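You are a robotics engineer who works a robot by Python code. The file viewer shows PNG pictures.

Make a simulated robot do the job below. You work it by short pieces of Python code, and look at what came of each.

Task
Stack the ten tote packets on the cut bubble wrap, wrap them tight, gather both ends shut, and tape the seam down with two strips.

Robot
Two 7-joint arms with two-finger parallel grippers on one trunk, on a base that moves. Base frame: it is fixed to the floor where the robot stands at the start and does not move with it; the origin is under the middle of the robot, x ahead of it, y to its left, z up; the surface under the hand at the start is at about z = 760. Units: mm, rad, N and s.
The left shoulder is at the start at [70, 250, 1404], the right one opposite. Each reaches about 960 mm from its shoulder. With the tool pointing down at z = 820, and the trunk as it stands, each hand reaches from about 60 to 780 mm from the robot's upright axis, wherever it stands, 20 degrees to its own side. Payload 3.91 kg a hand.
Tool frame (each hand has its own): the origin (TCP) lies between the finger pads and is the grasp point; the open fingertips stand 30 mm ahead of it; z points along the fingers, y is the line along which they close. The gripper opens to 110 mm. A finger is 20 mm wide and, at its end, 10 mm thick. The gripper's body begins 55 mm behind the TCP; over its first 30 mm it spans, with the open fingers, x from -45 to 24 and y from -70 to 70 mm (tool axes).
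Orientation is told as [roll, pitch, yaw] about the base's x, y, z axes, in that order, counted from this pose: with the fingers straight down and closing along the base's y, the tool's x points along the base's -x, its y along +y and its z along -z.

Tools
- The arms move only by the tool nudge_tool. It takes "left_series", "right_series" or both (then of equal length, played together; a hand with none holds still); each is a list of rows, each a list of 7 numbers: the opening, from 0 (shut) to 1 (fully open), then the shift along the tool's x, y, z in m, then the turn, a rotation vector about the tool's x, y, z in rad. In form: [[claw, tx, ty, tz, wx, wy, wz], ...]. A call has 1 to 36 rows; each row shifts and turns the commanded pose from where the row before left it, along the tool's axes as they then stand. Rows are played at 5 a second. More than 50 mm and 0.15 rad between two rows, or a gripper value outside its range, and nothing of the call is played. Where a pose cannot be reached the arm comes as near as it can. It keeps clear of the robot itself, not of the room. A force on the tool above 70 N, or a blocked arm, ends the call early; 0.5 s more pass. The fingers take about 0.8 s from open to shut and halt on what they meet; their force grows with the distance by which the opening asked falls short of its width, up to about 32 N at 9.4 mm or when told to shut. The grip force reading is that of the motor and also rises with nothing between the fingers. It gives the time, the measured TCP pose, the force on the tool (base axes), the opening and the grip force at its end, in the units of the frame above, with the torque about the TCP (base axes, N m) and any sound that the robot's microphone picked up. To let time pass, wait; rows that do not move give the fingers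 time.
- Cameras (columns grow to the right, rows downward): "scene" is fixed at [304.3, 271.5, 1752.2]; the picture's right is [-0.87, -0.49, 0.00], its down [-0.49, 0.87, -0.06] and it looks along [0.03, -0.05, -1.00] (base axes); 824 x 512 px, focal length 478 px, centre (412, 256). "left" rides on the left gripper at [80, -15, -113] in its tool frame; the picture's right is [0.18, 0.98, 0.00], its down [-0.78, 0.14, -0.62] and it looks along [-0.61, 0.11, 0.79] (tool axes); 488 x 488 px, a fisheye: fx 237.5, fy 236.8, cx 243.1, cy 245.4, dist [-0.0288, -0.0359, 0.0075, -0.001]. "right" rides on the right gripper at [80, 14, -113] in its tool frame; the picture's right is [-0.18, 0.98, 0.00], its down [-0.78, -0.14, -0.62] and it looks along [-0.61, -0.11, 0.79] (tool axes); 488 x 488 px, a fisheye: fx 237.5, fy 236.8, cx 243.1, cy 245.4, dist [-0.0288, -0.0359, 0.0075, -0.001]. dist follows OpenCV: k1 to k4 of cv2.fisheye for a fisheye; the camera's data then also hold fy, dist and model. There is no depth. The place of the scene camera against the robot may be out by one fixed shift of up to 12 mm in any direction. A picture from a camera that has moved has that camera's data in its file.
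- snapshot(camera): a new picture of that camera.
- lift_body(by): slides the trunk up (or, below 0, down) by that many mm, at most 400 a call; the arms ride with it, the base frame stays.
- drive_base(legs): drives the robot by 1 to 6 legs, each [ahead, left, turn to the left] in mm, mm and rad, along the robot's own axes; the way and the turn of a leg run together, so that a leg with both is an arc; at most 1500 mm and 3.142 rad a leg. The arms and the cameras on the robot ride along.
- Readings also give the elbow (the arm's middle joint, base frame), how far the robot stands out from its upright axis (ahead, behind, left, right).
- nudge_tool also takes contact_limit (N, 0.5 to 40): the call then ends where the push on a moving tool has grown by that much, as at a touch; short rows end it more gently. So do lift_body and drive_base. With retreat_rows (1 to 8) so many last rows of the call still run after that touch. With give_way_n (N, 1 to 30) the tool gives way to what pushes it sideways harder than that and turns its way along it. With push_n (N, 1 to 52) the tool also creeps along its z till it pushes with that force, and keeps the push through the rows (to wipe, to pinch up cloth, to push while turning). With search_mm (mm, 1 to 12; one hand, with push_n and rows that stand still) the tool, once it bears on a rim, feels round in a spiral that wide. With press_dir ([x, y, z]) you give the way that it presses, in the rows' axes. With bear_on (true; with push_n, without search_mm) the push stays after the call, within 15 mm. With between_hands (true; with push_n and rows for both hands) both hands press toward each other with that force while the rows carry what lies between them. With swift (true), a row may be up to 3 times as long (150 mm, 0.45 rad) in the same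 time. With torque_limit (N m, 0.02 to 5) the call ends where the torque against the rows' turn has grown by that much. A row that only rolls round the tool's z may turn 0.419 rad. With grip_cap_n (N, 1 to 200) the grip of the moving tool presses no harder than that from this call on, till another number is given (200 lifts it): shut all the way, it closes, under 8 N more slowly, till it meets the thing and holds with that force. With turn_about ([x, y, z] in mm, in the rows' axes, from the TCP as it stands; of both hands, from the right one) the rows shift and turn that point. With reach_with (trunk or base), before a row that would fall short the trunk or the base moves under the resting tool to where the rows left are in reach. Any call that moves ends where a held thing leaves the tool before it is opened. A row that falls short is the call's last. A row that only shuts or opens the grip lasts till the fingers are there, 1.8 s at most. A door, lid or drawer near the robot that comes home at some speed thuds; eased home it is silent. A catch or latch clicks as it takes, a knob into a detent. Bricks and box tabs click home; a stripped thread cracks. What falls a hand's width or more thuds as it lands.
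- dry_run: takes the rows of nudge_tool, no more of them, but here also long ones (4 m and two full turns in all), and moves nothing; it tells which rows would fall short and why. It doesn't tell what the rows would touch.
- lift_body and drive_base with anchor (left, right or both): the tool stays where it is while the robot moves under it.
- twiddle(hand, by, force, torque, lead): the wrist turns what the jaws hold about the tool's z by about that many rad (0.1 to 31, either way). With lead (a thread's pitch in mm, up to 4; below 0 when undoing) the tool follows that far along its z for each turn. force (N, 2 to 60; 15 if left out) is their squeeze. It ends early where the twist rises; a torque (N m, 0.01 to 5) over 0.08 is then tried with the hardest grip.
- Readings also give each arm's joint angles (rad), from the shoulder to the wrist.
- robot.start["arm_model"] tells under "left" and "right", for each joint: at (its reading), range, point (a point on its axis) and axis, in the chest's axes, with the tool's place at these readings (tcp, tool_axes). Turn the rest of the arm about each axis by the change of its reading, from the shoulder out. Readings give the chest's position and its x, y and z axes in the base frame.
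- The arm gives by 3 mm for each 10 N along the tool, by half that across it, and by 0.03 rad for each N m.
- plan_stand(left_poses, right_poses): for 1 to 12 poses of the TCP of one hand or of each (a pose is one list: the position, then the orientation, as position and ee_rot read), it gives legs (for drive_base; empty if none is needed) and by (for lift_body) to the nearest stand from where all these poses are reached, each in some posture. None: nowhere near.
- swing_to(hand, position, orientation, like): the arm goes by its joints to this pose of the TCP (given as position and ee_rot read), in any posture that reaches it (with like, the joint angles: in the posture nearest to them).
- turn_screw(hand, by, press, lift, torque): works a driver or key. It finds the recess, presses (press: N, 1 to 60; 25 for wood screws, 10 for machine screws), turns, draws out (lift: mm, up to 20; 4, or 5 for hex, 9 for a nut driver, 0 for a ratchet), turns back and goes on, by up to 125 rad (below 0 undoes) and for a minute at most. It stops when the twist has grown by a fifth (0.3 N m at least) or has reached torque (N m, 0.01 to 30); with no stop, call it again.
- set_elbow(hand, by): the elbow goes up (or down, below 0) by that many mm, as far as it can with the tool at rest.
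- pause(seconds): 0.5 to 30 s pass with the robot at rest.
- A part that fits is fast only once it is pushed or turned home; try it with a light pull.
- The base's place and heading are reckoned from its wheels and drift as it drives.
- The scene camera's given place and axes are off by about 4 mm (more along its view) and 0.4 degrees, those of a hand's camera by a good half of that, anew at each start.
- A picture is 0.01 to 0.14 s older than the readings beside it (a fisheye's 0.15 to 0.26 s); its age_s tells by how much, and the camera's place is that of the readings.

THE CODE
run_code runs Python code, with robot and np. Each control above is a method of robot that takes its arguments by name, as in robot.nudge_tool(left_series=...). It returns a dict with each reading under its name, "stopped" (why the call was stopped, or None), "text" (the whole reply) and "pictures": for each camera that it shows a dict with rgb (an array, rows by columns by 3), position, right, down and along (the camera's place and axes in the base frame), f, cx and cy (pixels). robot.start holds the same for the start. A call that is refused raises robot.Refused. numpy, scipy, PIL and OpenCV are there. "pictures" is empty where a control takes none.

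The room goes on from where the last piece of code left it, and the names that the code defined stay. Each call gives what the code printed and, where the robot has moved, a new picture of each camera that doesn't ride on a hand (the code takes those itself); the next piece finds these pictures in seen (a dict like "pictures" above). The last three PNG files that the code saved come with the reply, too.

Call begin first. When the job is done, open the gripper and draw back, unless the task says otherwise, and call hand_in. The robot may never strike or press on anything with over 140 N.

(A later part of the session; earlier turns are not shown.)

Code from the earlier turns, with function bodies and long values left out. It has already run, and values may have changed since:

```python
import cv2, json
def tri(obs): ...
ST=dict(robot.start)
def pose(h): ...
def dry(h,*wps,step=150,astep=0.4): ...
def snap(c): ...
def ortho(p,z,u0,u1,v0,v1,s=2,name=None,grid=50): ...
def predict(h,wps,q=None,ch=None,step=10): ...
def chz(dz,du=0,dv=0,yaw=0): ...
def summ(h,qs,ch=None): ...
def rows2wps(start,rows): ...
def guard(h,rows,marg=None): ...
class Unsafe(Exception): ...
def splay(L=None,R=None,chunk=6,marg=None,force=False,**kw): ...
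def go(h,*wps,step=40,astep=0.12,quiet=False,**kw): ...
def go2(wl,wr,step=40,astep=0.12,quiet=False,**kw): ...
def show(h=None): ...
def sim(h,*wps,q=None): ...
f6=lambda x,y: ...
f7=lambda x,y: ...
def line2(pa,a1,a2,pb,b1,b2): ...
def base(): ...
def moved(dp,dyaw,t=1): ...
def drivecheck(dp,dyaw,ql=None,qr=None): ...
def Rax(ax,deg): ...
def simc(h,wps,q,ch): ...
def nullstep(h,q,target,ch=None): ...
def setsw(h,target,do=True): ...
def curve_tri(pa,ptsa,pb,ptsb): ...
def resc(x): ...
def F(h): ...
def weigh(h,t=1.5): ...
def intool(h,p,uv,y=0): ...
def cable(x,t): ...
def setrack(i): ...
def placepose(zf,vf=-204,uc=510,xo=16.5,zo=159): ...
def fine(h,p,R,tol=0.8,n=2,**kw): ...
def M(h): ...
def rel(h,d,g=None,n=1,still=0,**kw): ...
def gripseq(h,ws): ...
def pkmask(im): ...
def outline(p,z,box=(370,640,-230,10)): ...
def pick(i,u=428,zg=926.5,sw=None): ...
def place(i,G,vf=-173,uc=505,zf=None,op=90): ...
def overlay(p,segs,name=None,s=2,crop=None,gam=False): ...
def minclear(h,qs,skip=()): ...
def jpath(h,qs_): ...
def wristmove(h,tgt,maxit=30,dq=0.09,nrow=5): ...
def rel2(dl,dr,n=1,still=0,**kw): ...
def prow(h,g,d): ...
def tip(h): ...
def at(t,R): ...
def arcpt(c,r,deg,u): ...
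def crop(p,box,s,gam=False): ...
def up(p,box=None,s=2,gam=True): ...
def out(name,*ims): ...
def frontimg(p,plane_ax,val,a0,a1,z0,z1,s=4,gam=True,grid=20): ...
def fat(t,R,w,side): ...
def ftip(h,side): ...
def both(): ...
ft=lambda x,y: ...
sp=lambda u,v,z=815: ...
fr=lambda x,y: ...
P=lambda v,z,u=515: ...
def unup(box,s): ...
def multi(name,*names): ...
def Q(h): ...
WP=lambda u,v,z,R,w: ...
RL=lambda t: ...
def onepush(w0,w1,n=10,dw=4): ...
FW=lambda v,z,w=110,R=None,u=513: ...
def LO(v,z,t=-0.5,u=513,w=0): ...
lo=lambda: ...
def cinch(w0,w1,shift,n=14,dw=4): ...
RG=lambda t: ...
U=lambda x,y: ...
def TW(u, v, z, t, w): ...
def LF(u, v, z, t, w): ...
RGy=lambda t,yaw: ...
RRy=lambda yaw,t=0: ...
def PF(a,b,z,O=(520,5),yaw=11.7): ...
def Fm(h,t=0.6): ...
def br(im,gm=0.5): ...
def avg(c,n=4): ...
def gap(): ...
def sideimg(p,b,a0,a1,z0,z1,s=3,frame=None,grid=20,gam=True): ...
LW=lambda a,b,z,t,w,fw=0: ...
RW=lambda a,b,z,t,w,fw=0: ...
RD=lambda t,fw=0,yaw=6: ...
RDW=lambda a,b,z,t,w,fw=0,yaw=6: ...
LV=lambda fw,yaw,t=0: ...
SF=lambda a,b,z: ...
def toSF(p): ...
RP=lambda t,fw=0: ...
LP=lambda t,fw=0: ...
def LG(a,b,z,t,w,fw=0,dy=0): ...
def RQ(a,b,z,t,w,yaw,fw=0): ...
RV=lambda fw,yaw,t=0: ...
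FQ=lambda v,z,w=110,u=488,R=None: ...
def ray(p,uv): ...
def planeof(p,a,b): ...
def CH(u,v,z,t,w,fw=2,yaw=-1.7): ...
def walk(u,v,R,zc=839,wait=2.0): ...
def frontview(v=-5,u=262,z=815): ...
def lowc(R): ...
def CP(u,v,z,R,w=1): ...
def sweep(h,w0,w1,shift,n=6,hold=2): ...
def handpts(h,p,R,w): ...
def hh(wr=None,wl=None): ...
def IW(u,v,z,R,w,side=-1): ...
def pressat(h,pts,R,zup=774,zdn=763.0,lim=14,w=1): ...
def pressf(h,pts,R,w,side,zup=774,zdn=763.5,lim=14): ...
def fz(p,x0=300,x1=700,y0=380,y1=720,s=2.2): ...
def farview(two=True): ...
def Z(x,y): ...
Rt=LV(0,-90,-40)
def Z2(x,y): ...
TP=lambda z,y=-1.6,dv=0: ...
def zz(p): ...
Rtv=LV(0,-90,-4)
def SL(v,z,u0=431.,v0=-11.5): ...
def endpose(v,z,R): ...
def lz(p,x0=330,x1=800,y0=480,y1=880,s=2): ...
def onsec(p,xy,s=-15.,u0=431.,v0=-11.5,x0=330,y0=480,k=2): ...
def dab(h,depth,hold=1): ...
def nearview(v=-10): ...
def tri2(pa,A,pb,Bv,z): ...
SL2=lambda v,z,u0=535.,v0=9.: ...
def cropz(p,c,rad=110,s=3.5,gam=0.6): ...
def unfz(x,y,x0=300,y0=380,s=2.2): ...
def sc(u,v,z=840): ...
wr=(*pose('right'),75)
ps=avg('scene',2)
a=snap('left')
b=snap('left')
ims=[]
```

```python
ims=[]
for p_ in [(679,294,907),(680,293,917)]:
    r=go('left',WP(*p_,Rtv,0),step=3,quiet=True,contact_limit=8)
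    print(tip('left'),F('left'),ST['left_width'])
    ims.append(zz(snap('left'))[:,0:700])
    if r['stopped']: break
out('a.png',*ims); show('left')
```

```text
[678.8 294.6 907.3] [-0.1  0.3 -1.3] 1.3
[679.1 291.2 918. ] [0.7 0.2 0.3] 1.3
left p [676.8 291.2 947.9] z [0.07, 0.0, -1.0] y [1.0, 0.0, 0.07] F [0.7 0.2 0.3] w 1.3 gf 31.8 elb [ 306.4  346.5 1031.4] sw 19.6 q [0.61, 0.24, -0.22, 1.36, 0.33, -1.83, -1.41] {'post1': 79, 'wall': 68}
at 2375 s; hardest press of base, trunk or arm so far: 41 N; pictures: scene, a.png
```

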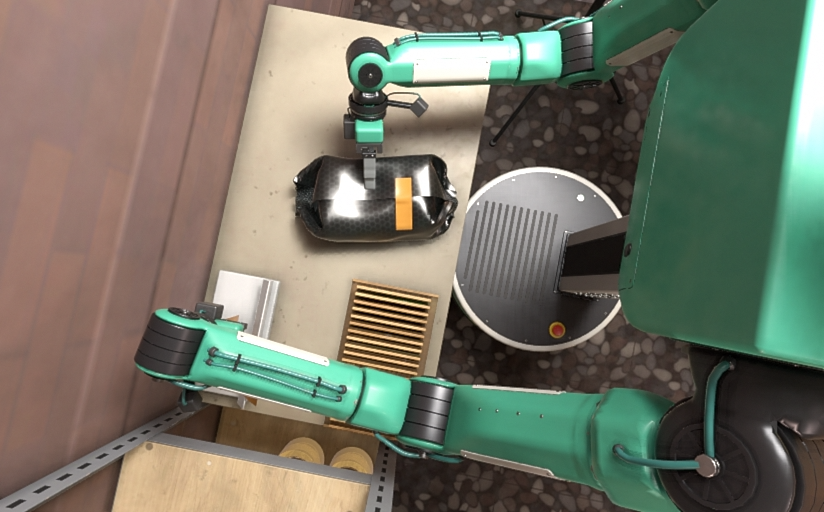

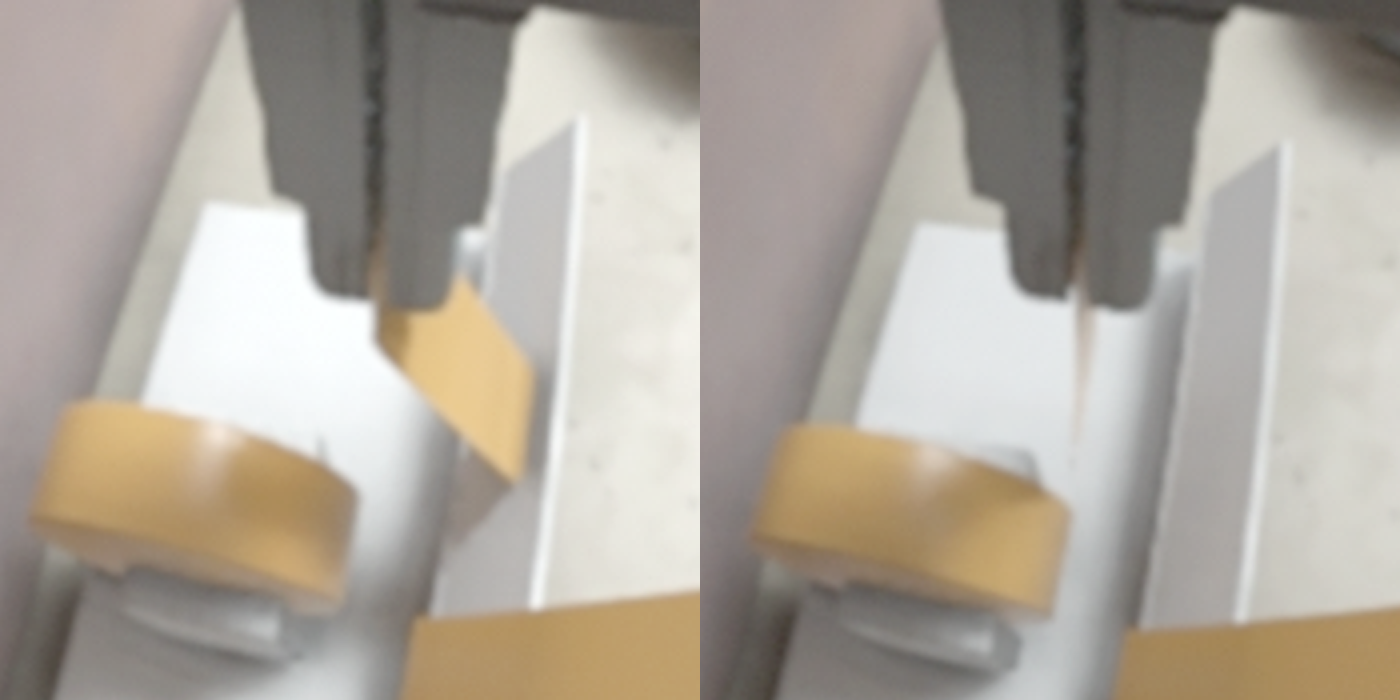

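```python
ws=[WP(675,238,922,Rtv,0),WP(665,165,922,Rax('y',-8)@LV(0,-75,0),0)]
sim('left',*ws); go('left',*ws,step=25,astep=0.08)
setsw('left',33)
ws=[WP(600,152,920,Rax('y',-11)@LV(0,-35,3),0),WP(512,150,915,LV(10,13,5),0)]
sim('left',*ws); print([hh(wr,w) for w in ws]); dry('left',*ws)
```

```text
left {'post1': 79, 'board': 97, 'wall': 68, 'tape': 98} lim [1.71, 0.44, 2.3, 1.07, 2.53, 0.15, 1.59] q [0.56, 0.04, -0.27, 1.44, 0.15, -1.84, -1.04] elb [ 299.3  259.6 1013. ] 10.8
left p [662.  165.8 952.4] z [0.14, 0.0, -0.99] y [0.96, 0.25, 0.13] F [ 0.2  0.  -0.2] w 1.3 gf 32.1 elb [ 296.   260.9 1014. ] sw 10.8 q [0.56, 0.04, -0.27, 1.46, 0.15, -1.85, -1.04] {}
left swivel 32.7 dz 32.1
left {'post1': 76, 'board': 99, 'wall': 89, 'rack': 106, 'divid': 106, 'tape': 106} lim [1.33, 0.41, 1.98, 0.55, 2.37, 0.07, 2.22] q [0.17, 0.01, -0.25, 1.97, 0.05, -1.94, 0.49] elb [158.7 246.7 950.2] 3.3
[149, 140]
every row is in reach
at 2381 s; hardest press of base, trunk or arm so far: 41 N; pictures: scene
```

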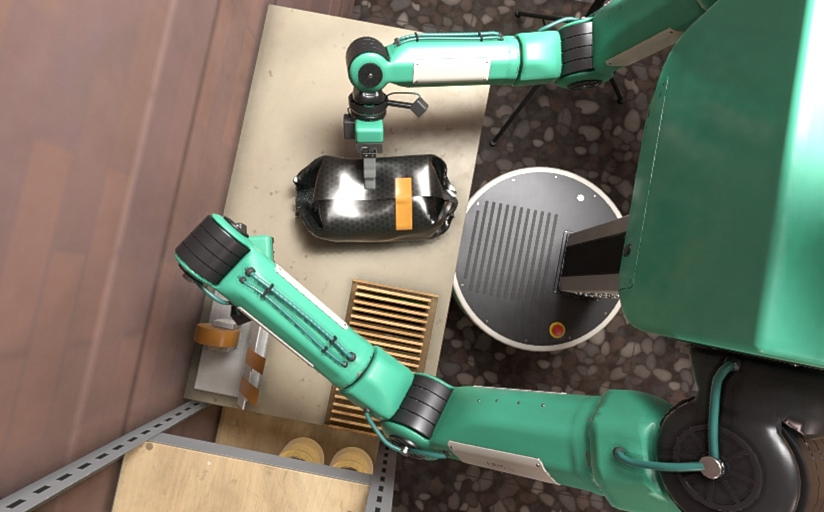

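```python
go('left',ws[0],step=25,astep=0.08,quiet=True)
setsw('left',36)
go('left',ws[1],step=25,astep=0.08)
setsw('left',33)
pl=avg('left',2); pr=avg('right',2); ps=avg('scene',2)
out('a.png',br(up(pl),0.8)[350:950,150:900],br(up(pr),0.8)[400:900,0:600])
out('b.png',br(ortho(ps,840,280,700,-150,200,2),0.6)); show('left')
```

```text
left swivel 37.0 dz 32.0
left p [507.9 149.9 945. ] z [0.19, -0.05, -0.98] y [-0.21, 0.97, -0.09] F [ 0.7  0.5 -0.3] w 1.3 gf 31.9 elb [190.2 341.4 968.6] sw 22.1 q [0.27, 0.25, -0.46, 1.97, 0.32, -1.88, 0.79] {}
left swivel 32.2 dz 23.9
left p [507.7 150.4 945.2] z [0.19, -0.05, -0.98] y [-0.21, 0.97, -0.09] F [-0.  -0.1  0.4] w 1.3 gf 32.4 elb [211.5 387.9 992.1] sw 32.2 q [0.34, 0.38, -0.59, 1.97, 0.45, -1.83, 0.94] {}
at 2388 s; hardest press of base, trunk or arm so far: 41 N; pictures: scene, a.png, b.png
```

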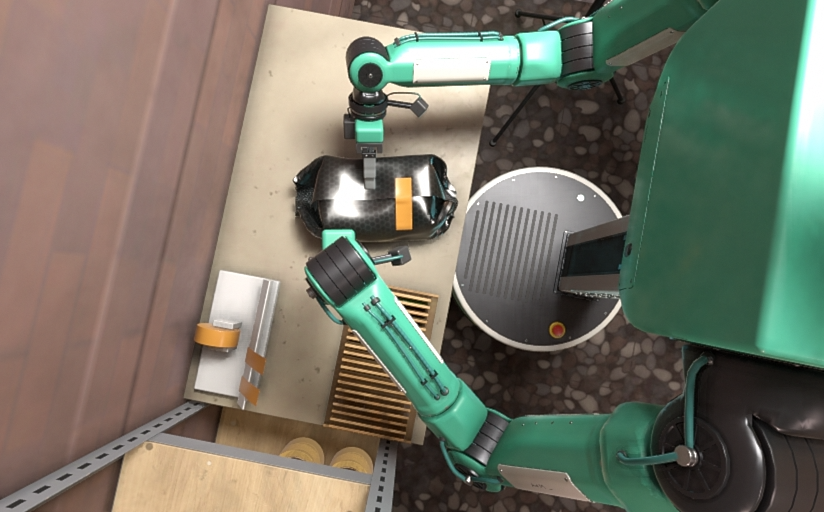

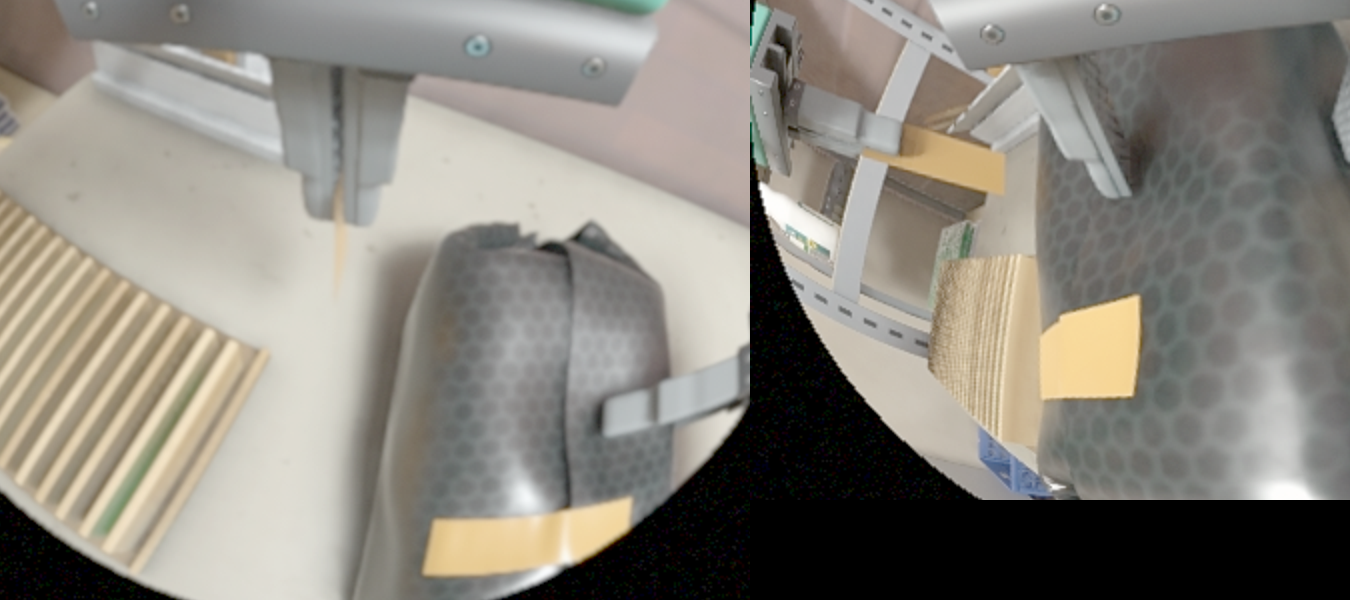

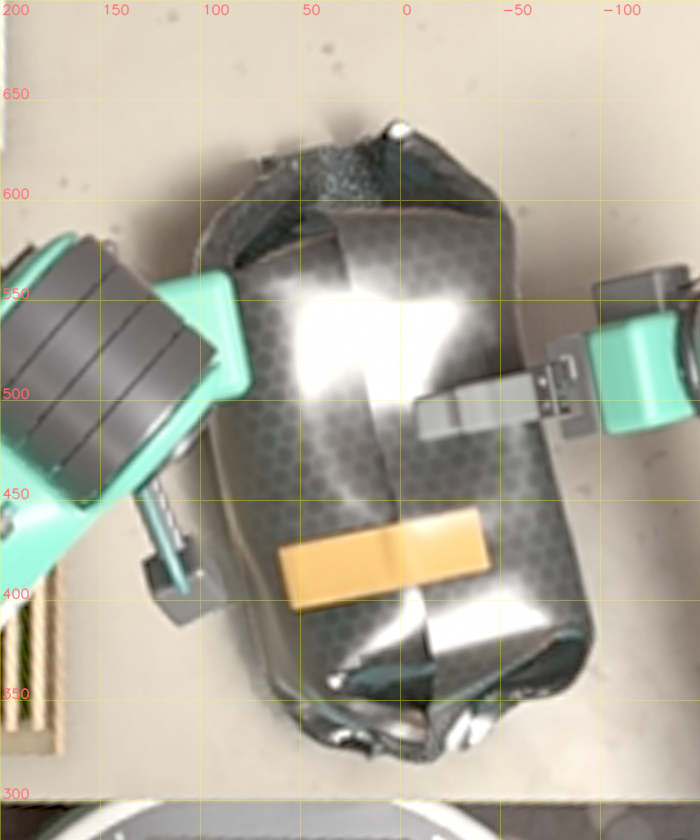

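```python
X,r=tri([(pl,U(484,649)),(pr,U(255,593))]); p,R=pose('left'); print(X,r,'tool',(X-tip('left'))@R)
# far corner on the tape plane
def onpl(pic,uv,P0,n):
    d=ray(pic,uv); o=pic['position']; return o+d*((P0-o)@n)/(d@n)
for xy in [(255,555),(255,593),(112,555),(152,527)]:
    Y_=onpl(pr,U(*xy),tip('left'),R[:,1]); print(xy,np.round((Y_-tip('left'))@R,1))
# seam by left cam + scene
out('a.png',br(ortho(pl,845,420,640,-70,130,4),0.7),br(ortho(ps,845,420,640,-70,130,4),0.7))
print(pl['position'],ps['position'])
```

```text
[514.3 143.8 839.5] [1.6 1.6] tool [13.4  1.6 75.2]
(255, 555) [-11.2  -0.   74.8]
(255, 593) [15.9  0.  74.9]
(112, 555) [ 13.9  -0.  -23. ]
(152, 527) [-12.1   0.    1.3]
[ 411.6  124.3 1042.6] [ 375.   160.2 1752.2]
at 2388 s; hardest press of base, trunk or arm so far: 41 N; pictures: a.png
```

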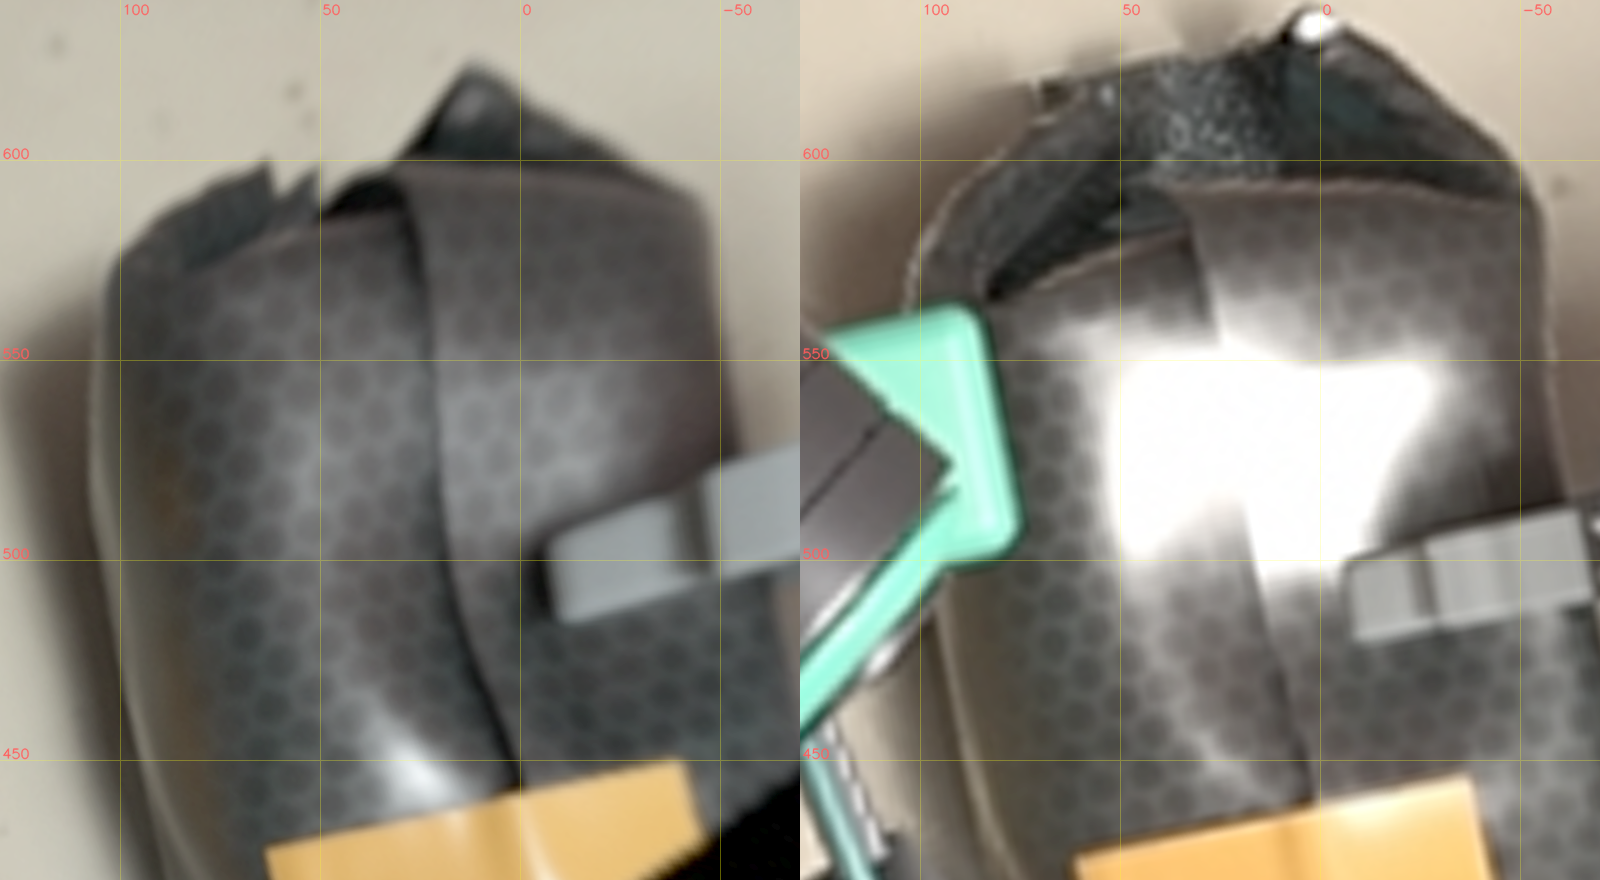

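```python
def SL2(v,z,u0=533.,v0=24.): return np.array([u0-(v-v0)*0.25,v,z])
e2_=np.array([2,1,75.])
def endpose2(v,z,R): return WP(*(SL2(v,z)-R@e2_),R,0)
Rj0=LV(6,14,0)
ws=[endpose2(125,862,Rj0),endpose2(88,864,Rj0),endpose2(88,850,Rj0)]
sim('left',*ws); dry('left',*ws); print([hh(wr,w) for w in ws])
sim('left',*ws,WP(*SL2(60,895),LV(4,14,4),0),WP(*SL2(30,878),LV(3,14,12),0),WP(*SL2(10,870),LV(3,14,24),0),WP(*SL2(10,846),LV(3,14,26),0))
print([hh(wr,w) for w in (WP(*SL2(60,895),LV(4,14,4),0),WP(*SL2(30,878),LV(3,14,12),0),WP(*SL2(10,870),LV(3,14,24),0),WP(*SL2(10,846),LV(3,14,26),0),IW(*SL2(-16,847),LV(3,14,38),30,1))])
```

```text
left {'post1': 95, 'board': 99, 'rack': 112, 'divid': 112} lim [1.49, 0.61, 1.87, 0.54, 2.41, -0.01, 1.96] q [0.45, 0.22, -0.7, 1.86, 0.4, -1.98, 1.04] elb [254.7 324.6 993.4] 27.8
every row is in reach
[125, 98, 89]
left {'post1': 95, 'board': 99, 'rack': 106, 'divid': 106} lim [1.45, 0.55, 1.87, 0.54, 2.3, -0.01, 1.96] q [0.3, 0.16, -0.58, 1.67, 0.56, -1.45, 0.86] elb [203.1 304.9 967.3] 20.3
[56, 36, 29, 26, 23]
at 2389 s; hardest press of base, trunk or arm so far: 41 N; pictures: scene
```

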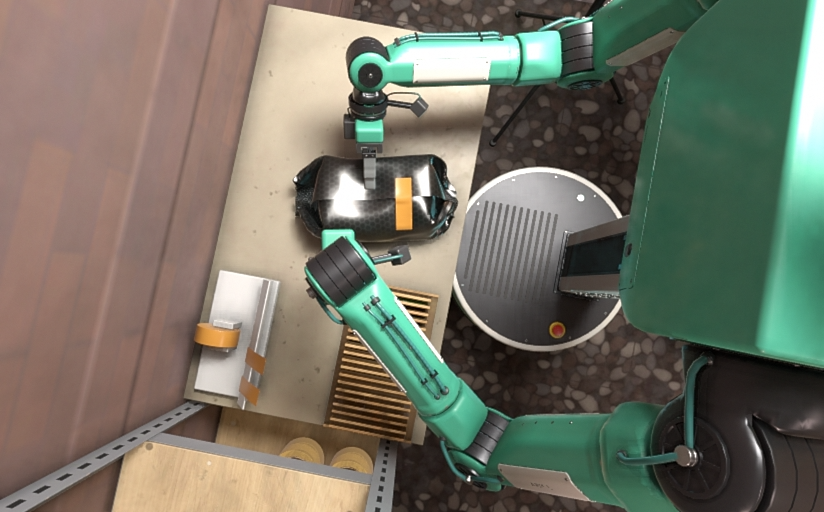

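```python
setsw('left',37)
Rj0=LV(9,14,4)
ws=[endpose2(125,852,Rj0),endpose2(98,856,Rj0),endpose2(88,856,Rj0)]
sim('left',*ws)
go('left',*ws[:2],step=8,quiet=True)
a=avg('left',2); ar=avg('right',2); print(tip('left'),F('left'))
go('left',ws[2],step=3,quiet=True)
b=avg('left',2); brr=avg('right',2); print(tip('left'),F('left'))
out('a.png',lz(a),lz(b))
out('b.png',*[cv2.resize(br(up(x),0.7)[450:750,50:450],None,fx=2,fy=2,interpolation=cv2.INTER_CUBIC) for x in (ar,brr)])
```

```text
left swivel 35.2 dz 12.8
left {'post1': 82, 'board': 88, 'rack': 117, 'divid': 117} lim [1.52, 0.68, 1.85, 0.52, 2.37, 0.1, 1.93] q [0.43, 0.28, -0.71, 1.94, 0.43, -1.9, 1.07] elb [246.  350.2 995.5] 30.7
[502.9  99.7 930. ] [0.4 0.2 0.3]
[506.3  90.5 930.4] [-0.5  0.1 -0.1]
at 2393 s; hardest press of base, trunk or arm so far: 41 N; pictures: scene, a.png, b.png
```

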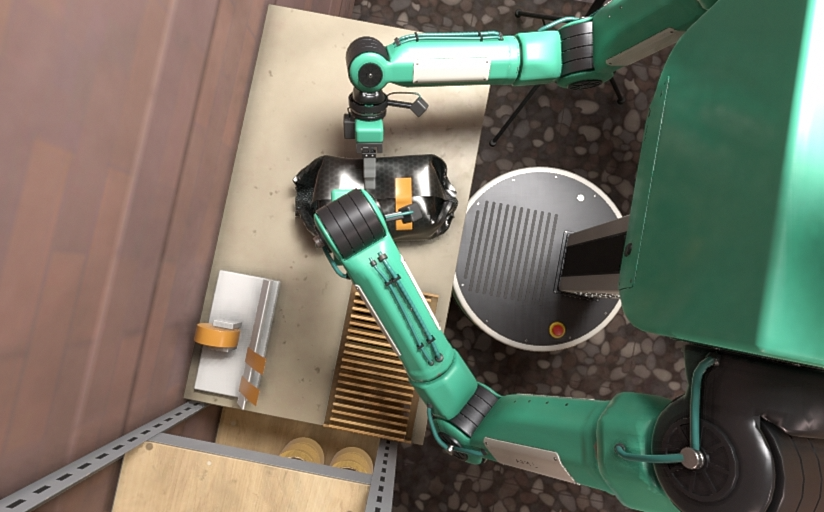

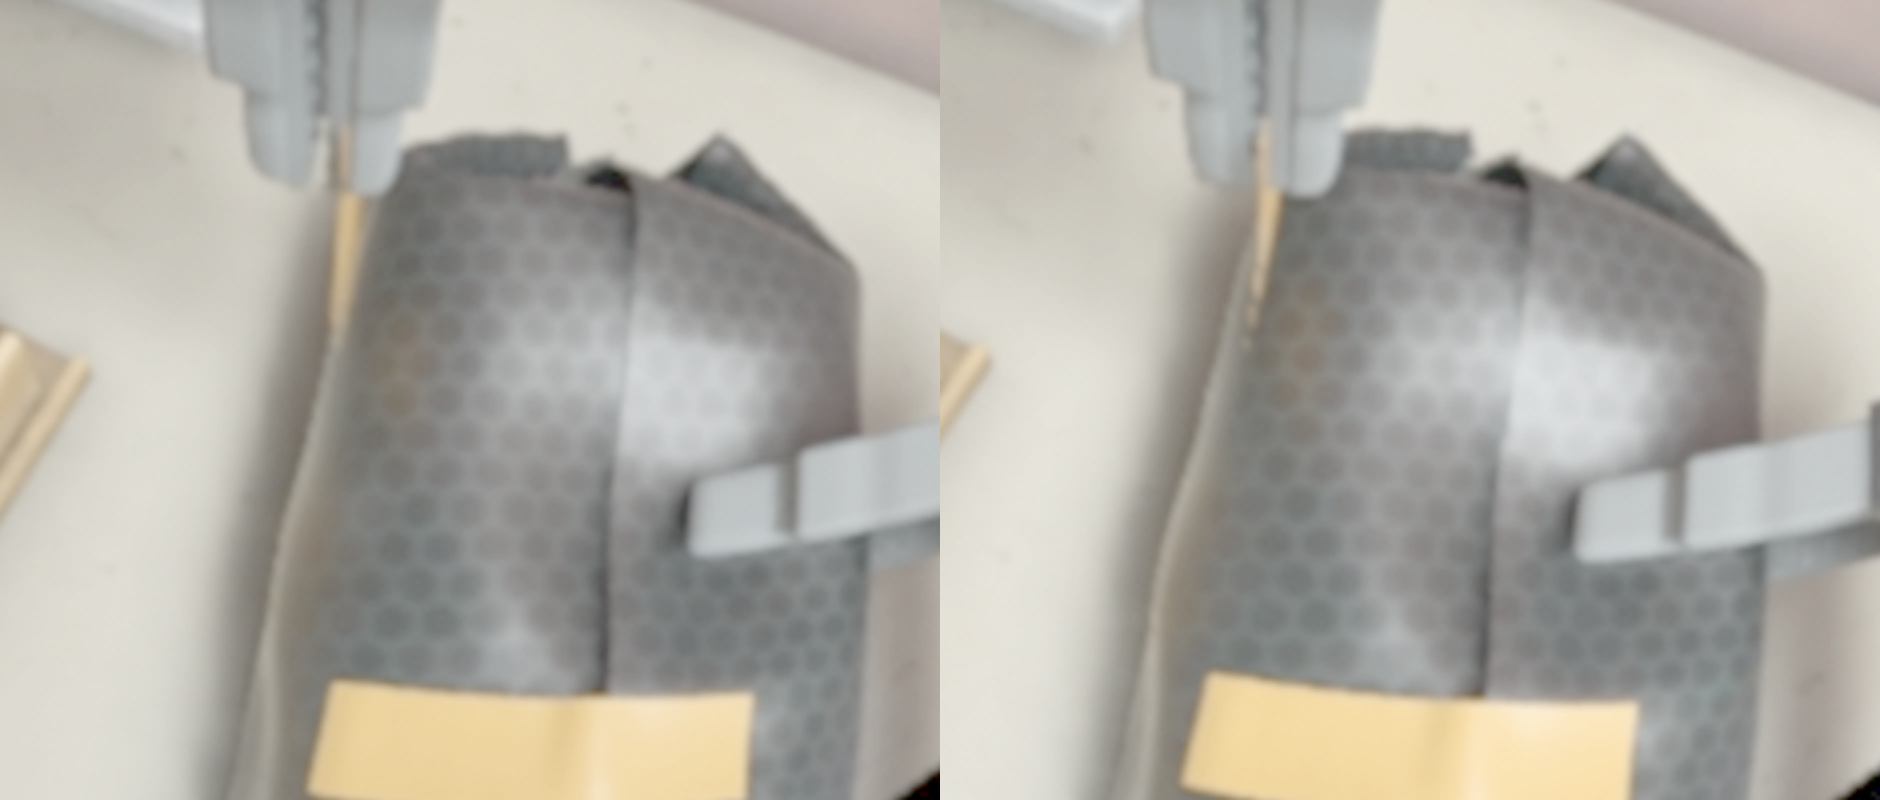

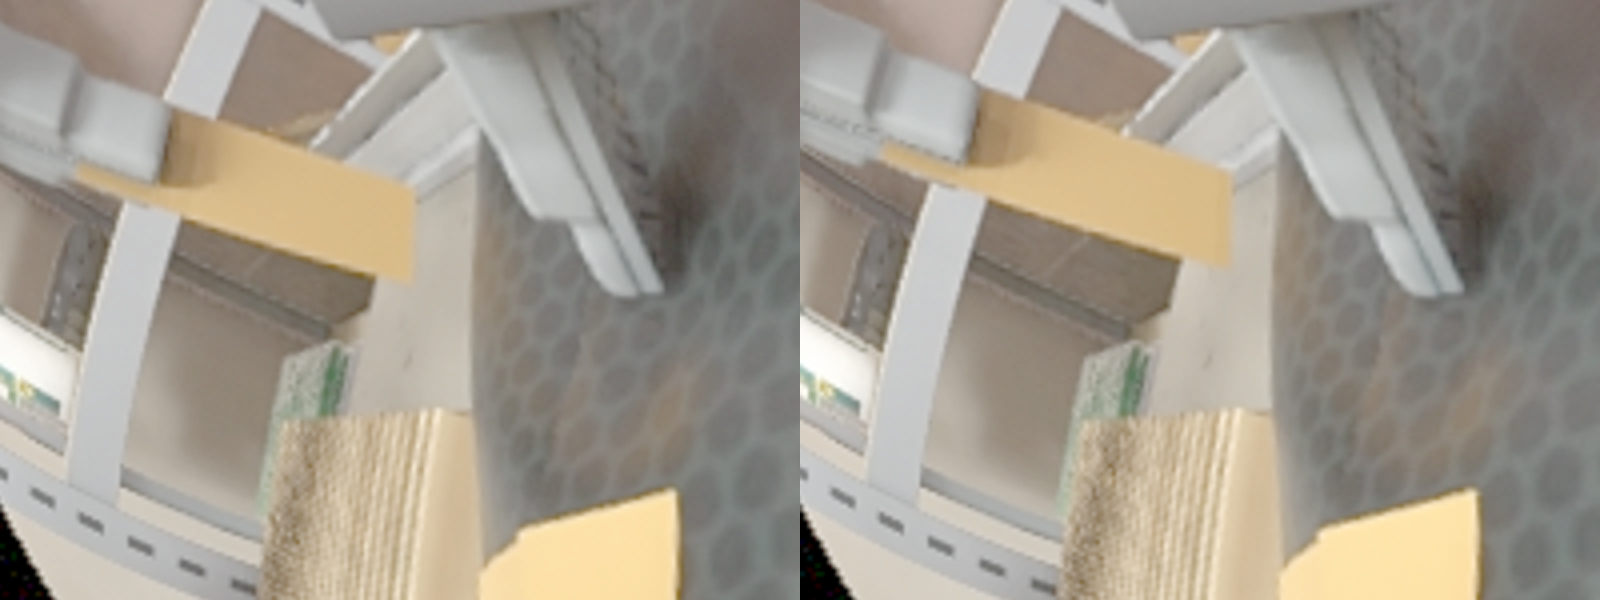

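```python
ims=[];ims2=[]
for z_ in (843,837):
    go('left',endpose2(82,z_,Rj0),step=3,quiet=True)
    a=avg('left',2); ar=avg('right',2); print(tip('left'),F('left'))
    ims.append(lz(a)); ims2.append(cv2.resize(br(up(ar),0.7)[450:750,50:450],None,fx=2,fy=2,interpolation=cv2.INTER_CUBIC))
out('a.png',*ims); out('b.png',*ims2)
```

```text
[508.6  82.8 916.5] [-0.1  0.4 -0.3]
[508.5  86.4 911. ] [-0.   0.2 -0.4]
at 2395 s; hardest press of base, trunk or arm so far: 41 N; pictures: scene, a.png, b.png
```

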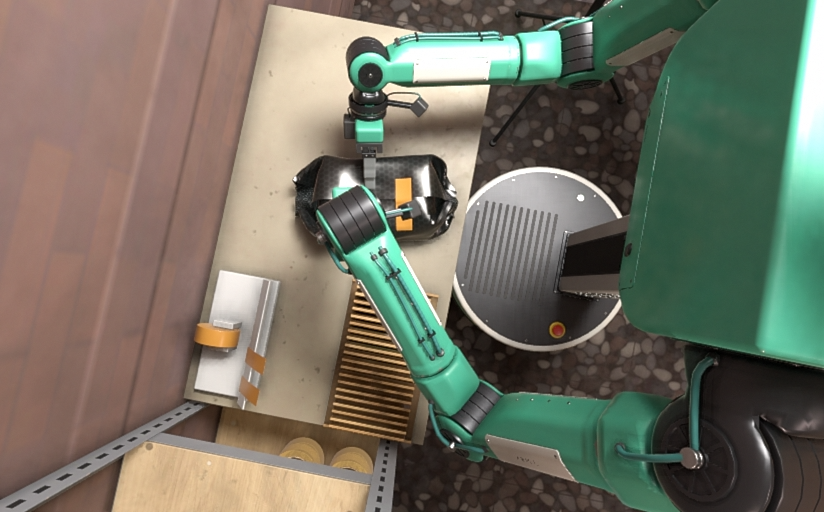

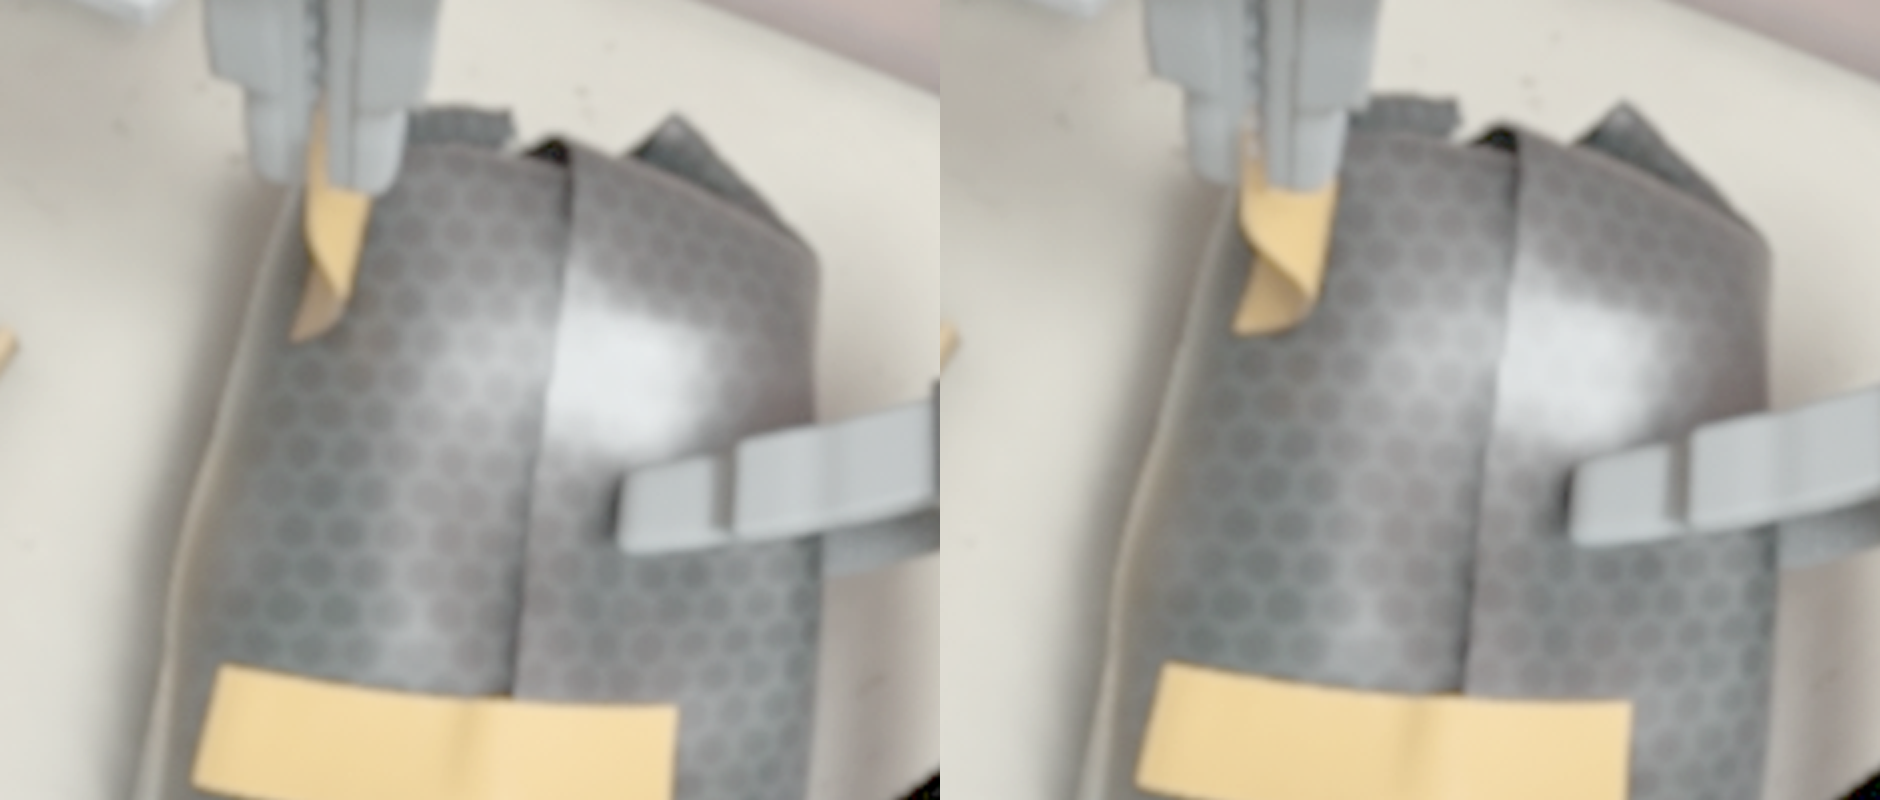

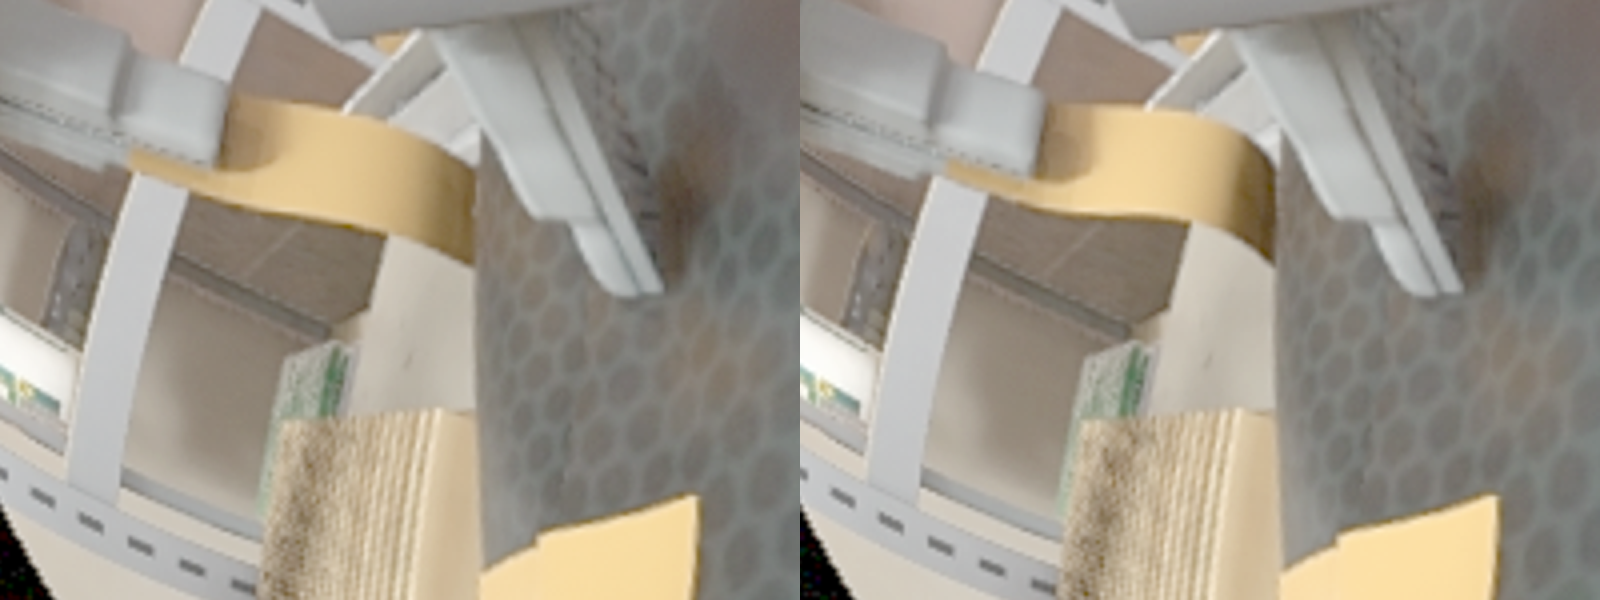

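```python
print(tip('left'),ST['left_width'],ftip('right',1))
w1_=WP(*(SL2(64,903)+[-7,0,0]),LV(7,14,6),0); w2_=WP(*(SL2(46,892)+[-4,0,0]),LV(5,14,8),0)
print(hh(wr,w1_),hh(wr,w2_)); sim('left',w1_,w2_)
go('left',w1_,step=4,astep=0.03,quiet=True)
a=avg('left',2); print(tip('left'),F('left'))
go('left',w2_,step=4,astep=0.03,quiet=True)
b=avg('left',2); ar=avg('right',2); print(tip('left'),F('left'))
out('a.png',lz(a,x0=280,x1=750),lz(b,x0=280,x1=750))
out('b.png',cv2.resize(br(up(ar),0.7)[450:750,50:450],None,fx=2,fy=2,interpolation=cv2.INTER_CUBIC))
```

```text
[508.5  86.4 911. ] 1.3 [494.2  -9.4 843.7]
69 50
left {'post1': 108, 'board': 111, 'rack': 111, 'divid': 111} lim [1.56, 0.61, 1.84, 0.6, 2.41, 0.14, 1.93] q [0.43, 0.2, -0.71, 1.77, 0.46, -1.78, 1.04] elb [246.7 316.2 989.2] 27.5
[515.6  61.5 903.5] [ 0.2 -0.5 -1.2]
[522.6  46.1 892.5] [-0.5 -0.2  0.8]
at 2398 s; hardest press of base, trunk or arm so far: 41 N; pictures: scene, a.png, b.png
```

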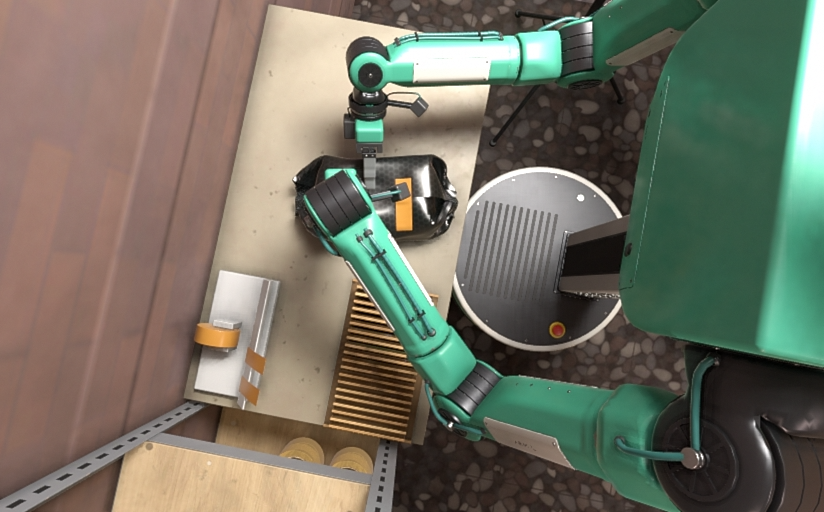

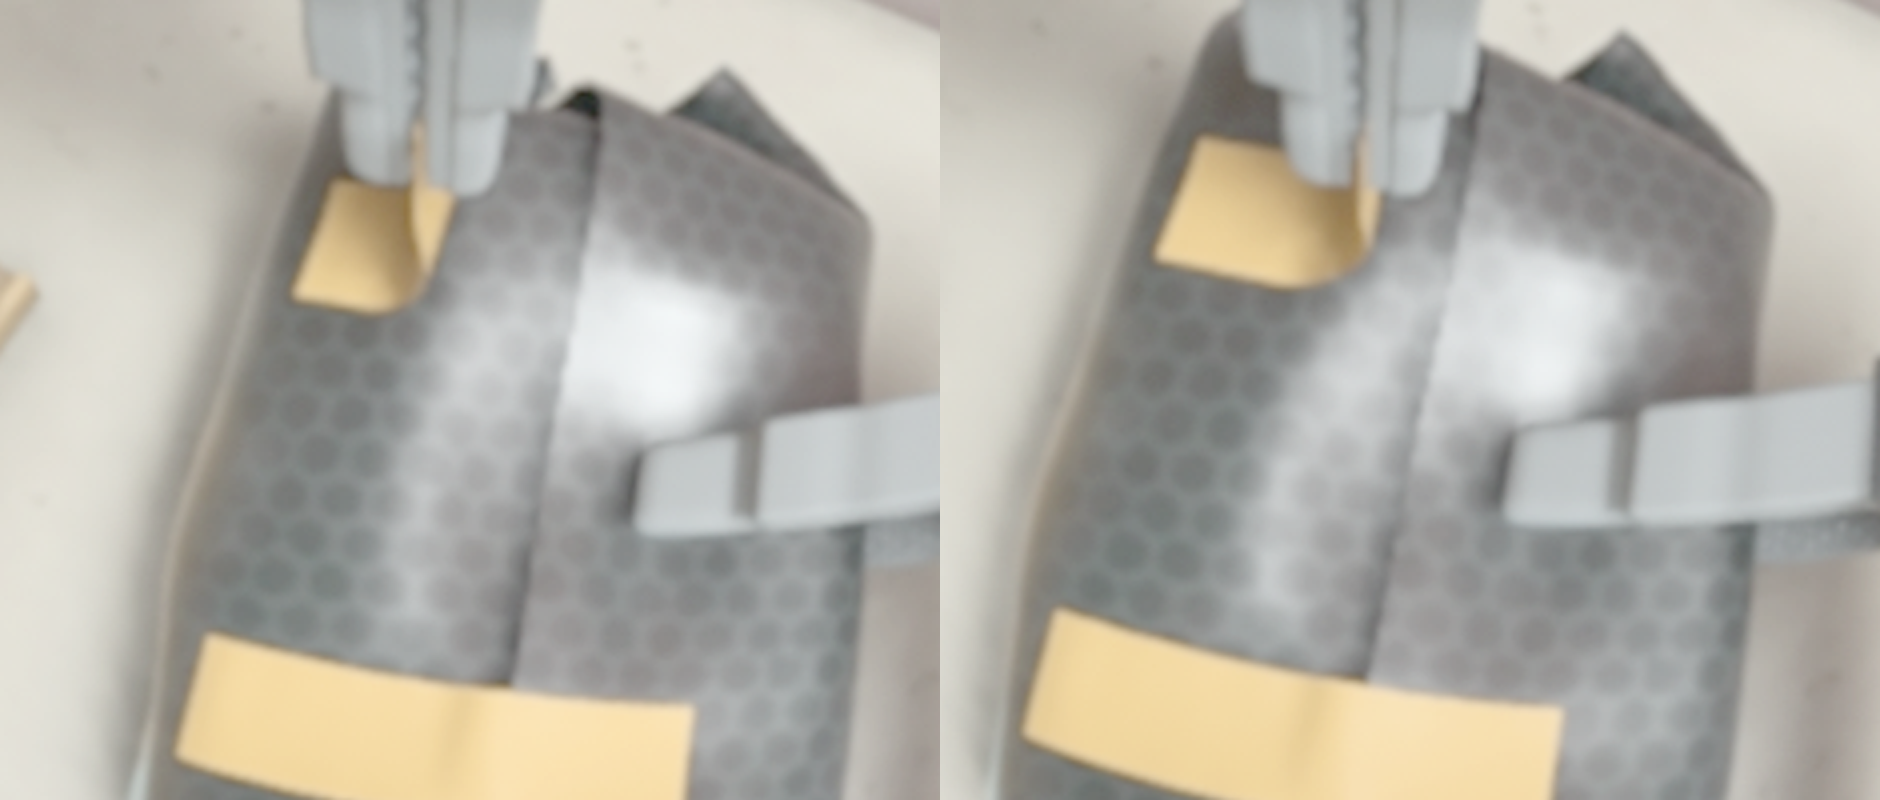

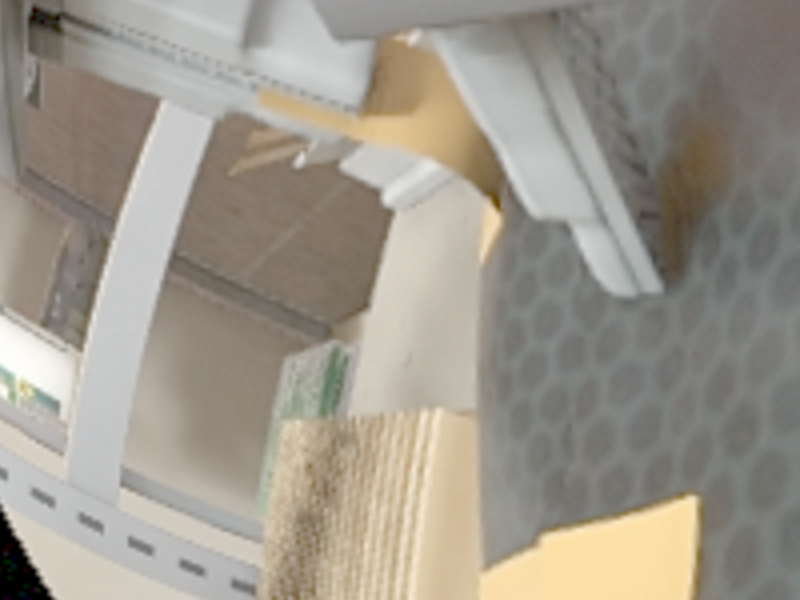

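```python
ax2=np.array([0.970,0.243,0])
def onsec2(p,xy,s=-15.,x0=240,y0=480,k=2):
    d=ray(p,U(x0+xy[0]/k,y0+xy[1]/k)); o=p['position']; c0=np.array([533.,24.,0])+s*ax2
    return np.round(o+d*((c0-o)@ax2)/(d@ax2),1)
print('end',onsec2(a,(293,297),x0=280),onsec2(b,(215,260),x0=280))
w1_=WP(*(SL2(34,882)+[-2,0,0]),LV(3,14,11),0); w2_=WP(*(SL2(20,878)+[-1,0,0]),LV(3,14,16),0)
print(hh(wr,w1_),hh(wr,w2_))
go('left',w1_,step=4,astep=0.03,quiet=True)
a=avg('left',2); print(tip('left'),F('left'))
go('left',w2_,step=3,astep=0.03,quiet=True)
b=avg('left',2); ar=avg('right',2); print(tip('left'),F('left'))
out('a.png',lz(a,x0=240,x1=710),lz(b,x0=240,x1=710))
```

```text
end [503.3  80.6 848.4] [504.1  77.7 849.7]
39 32
[528.3  34.6 881.3] [-0.1  0.  -0.1]
[534.3  19.8 878.5] [-0.5 -0.3 -0.6]
at 2401 s; hardest press of base, trunk or arm so far: 41 N; pictures: scene, a.png
```

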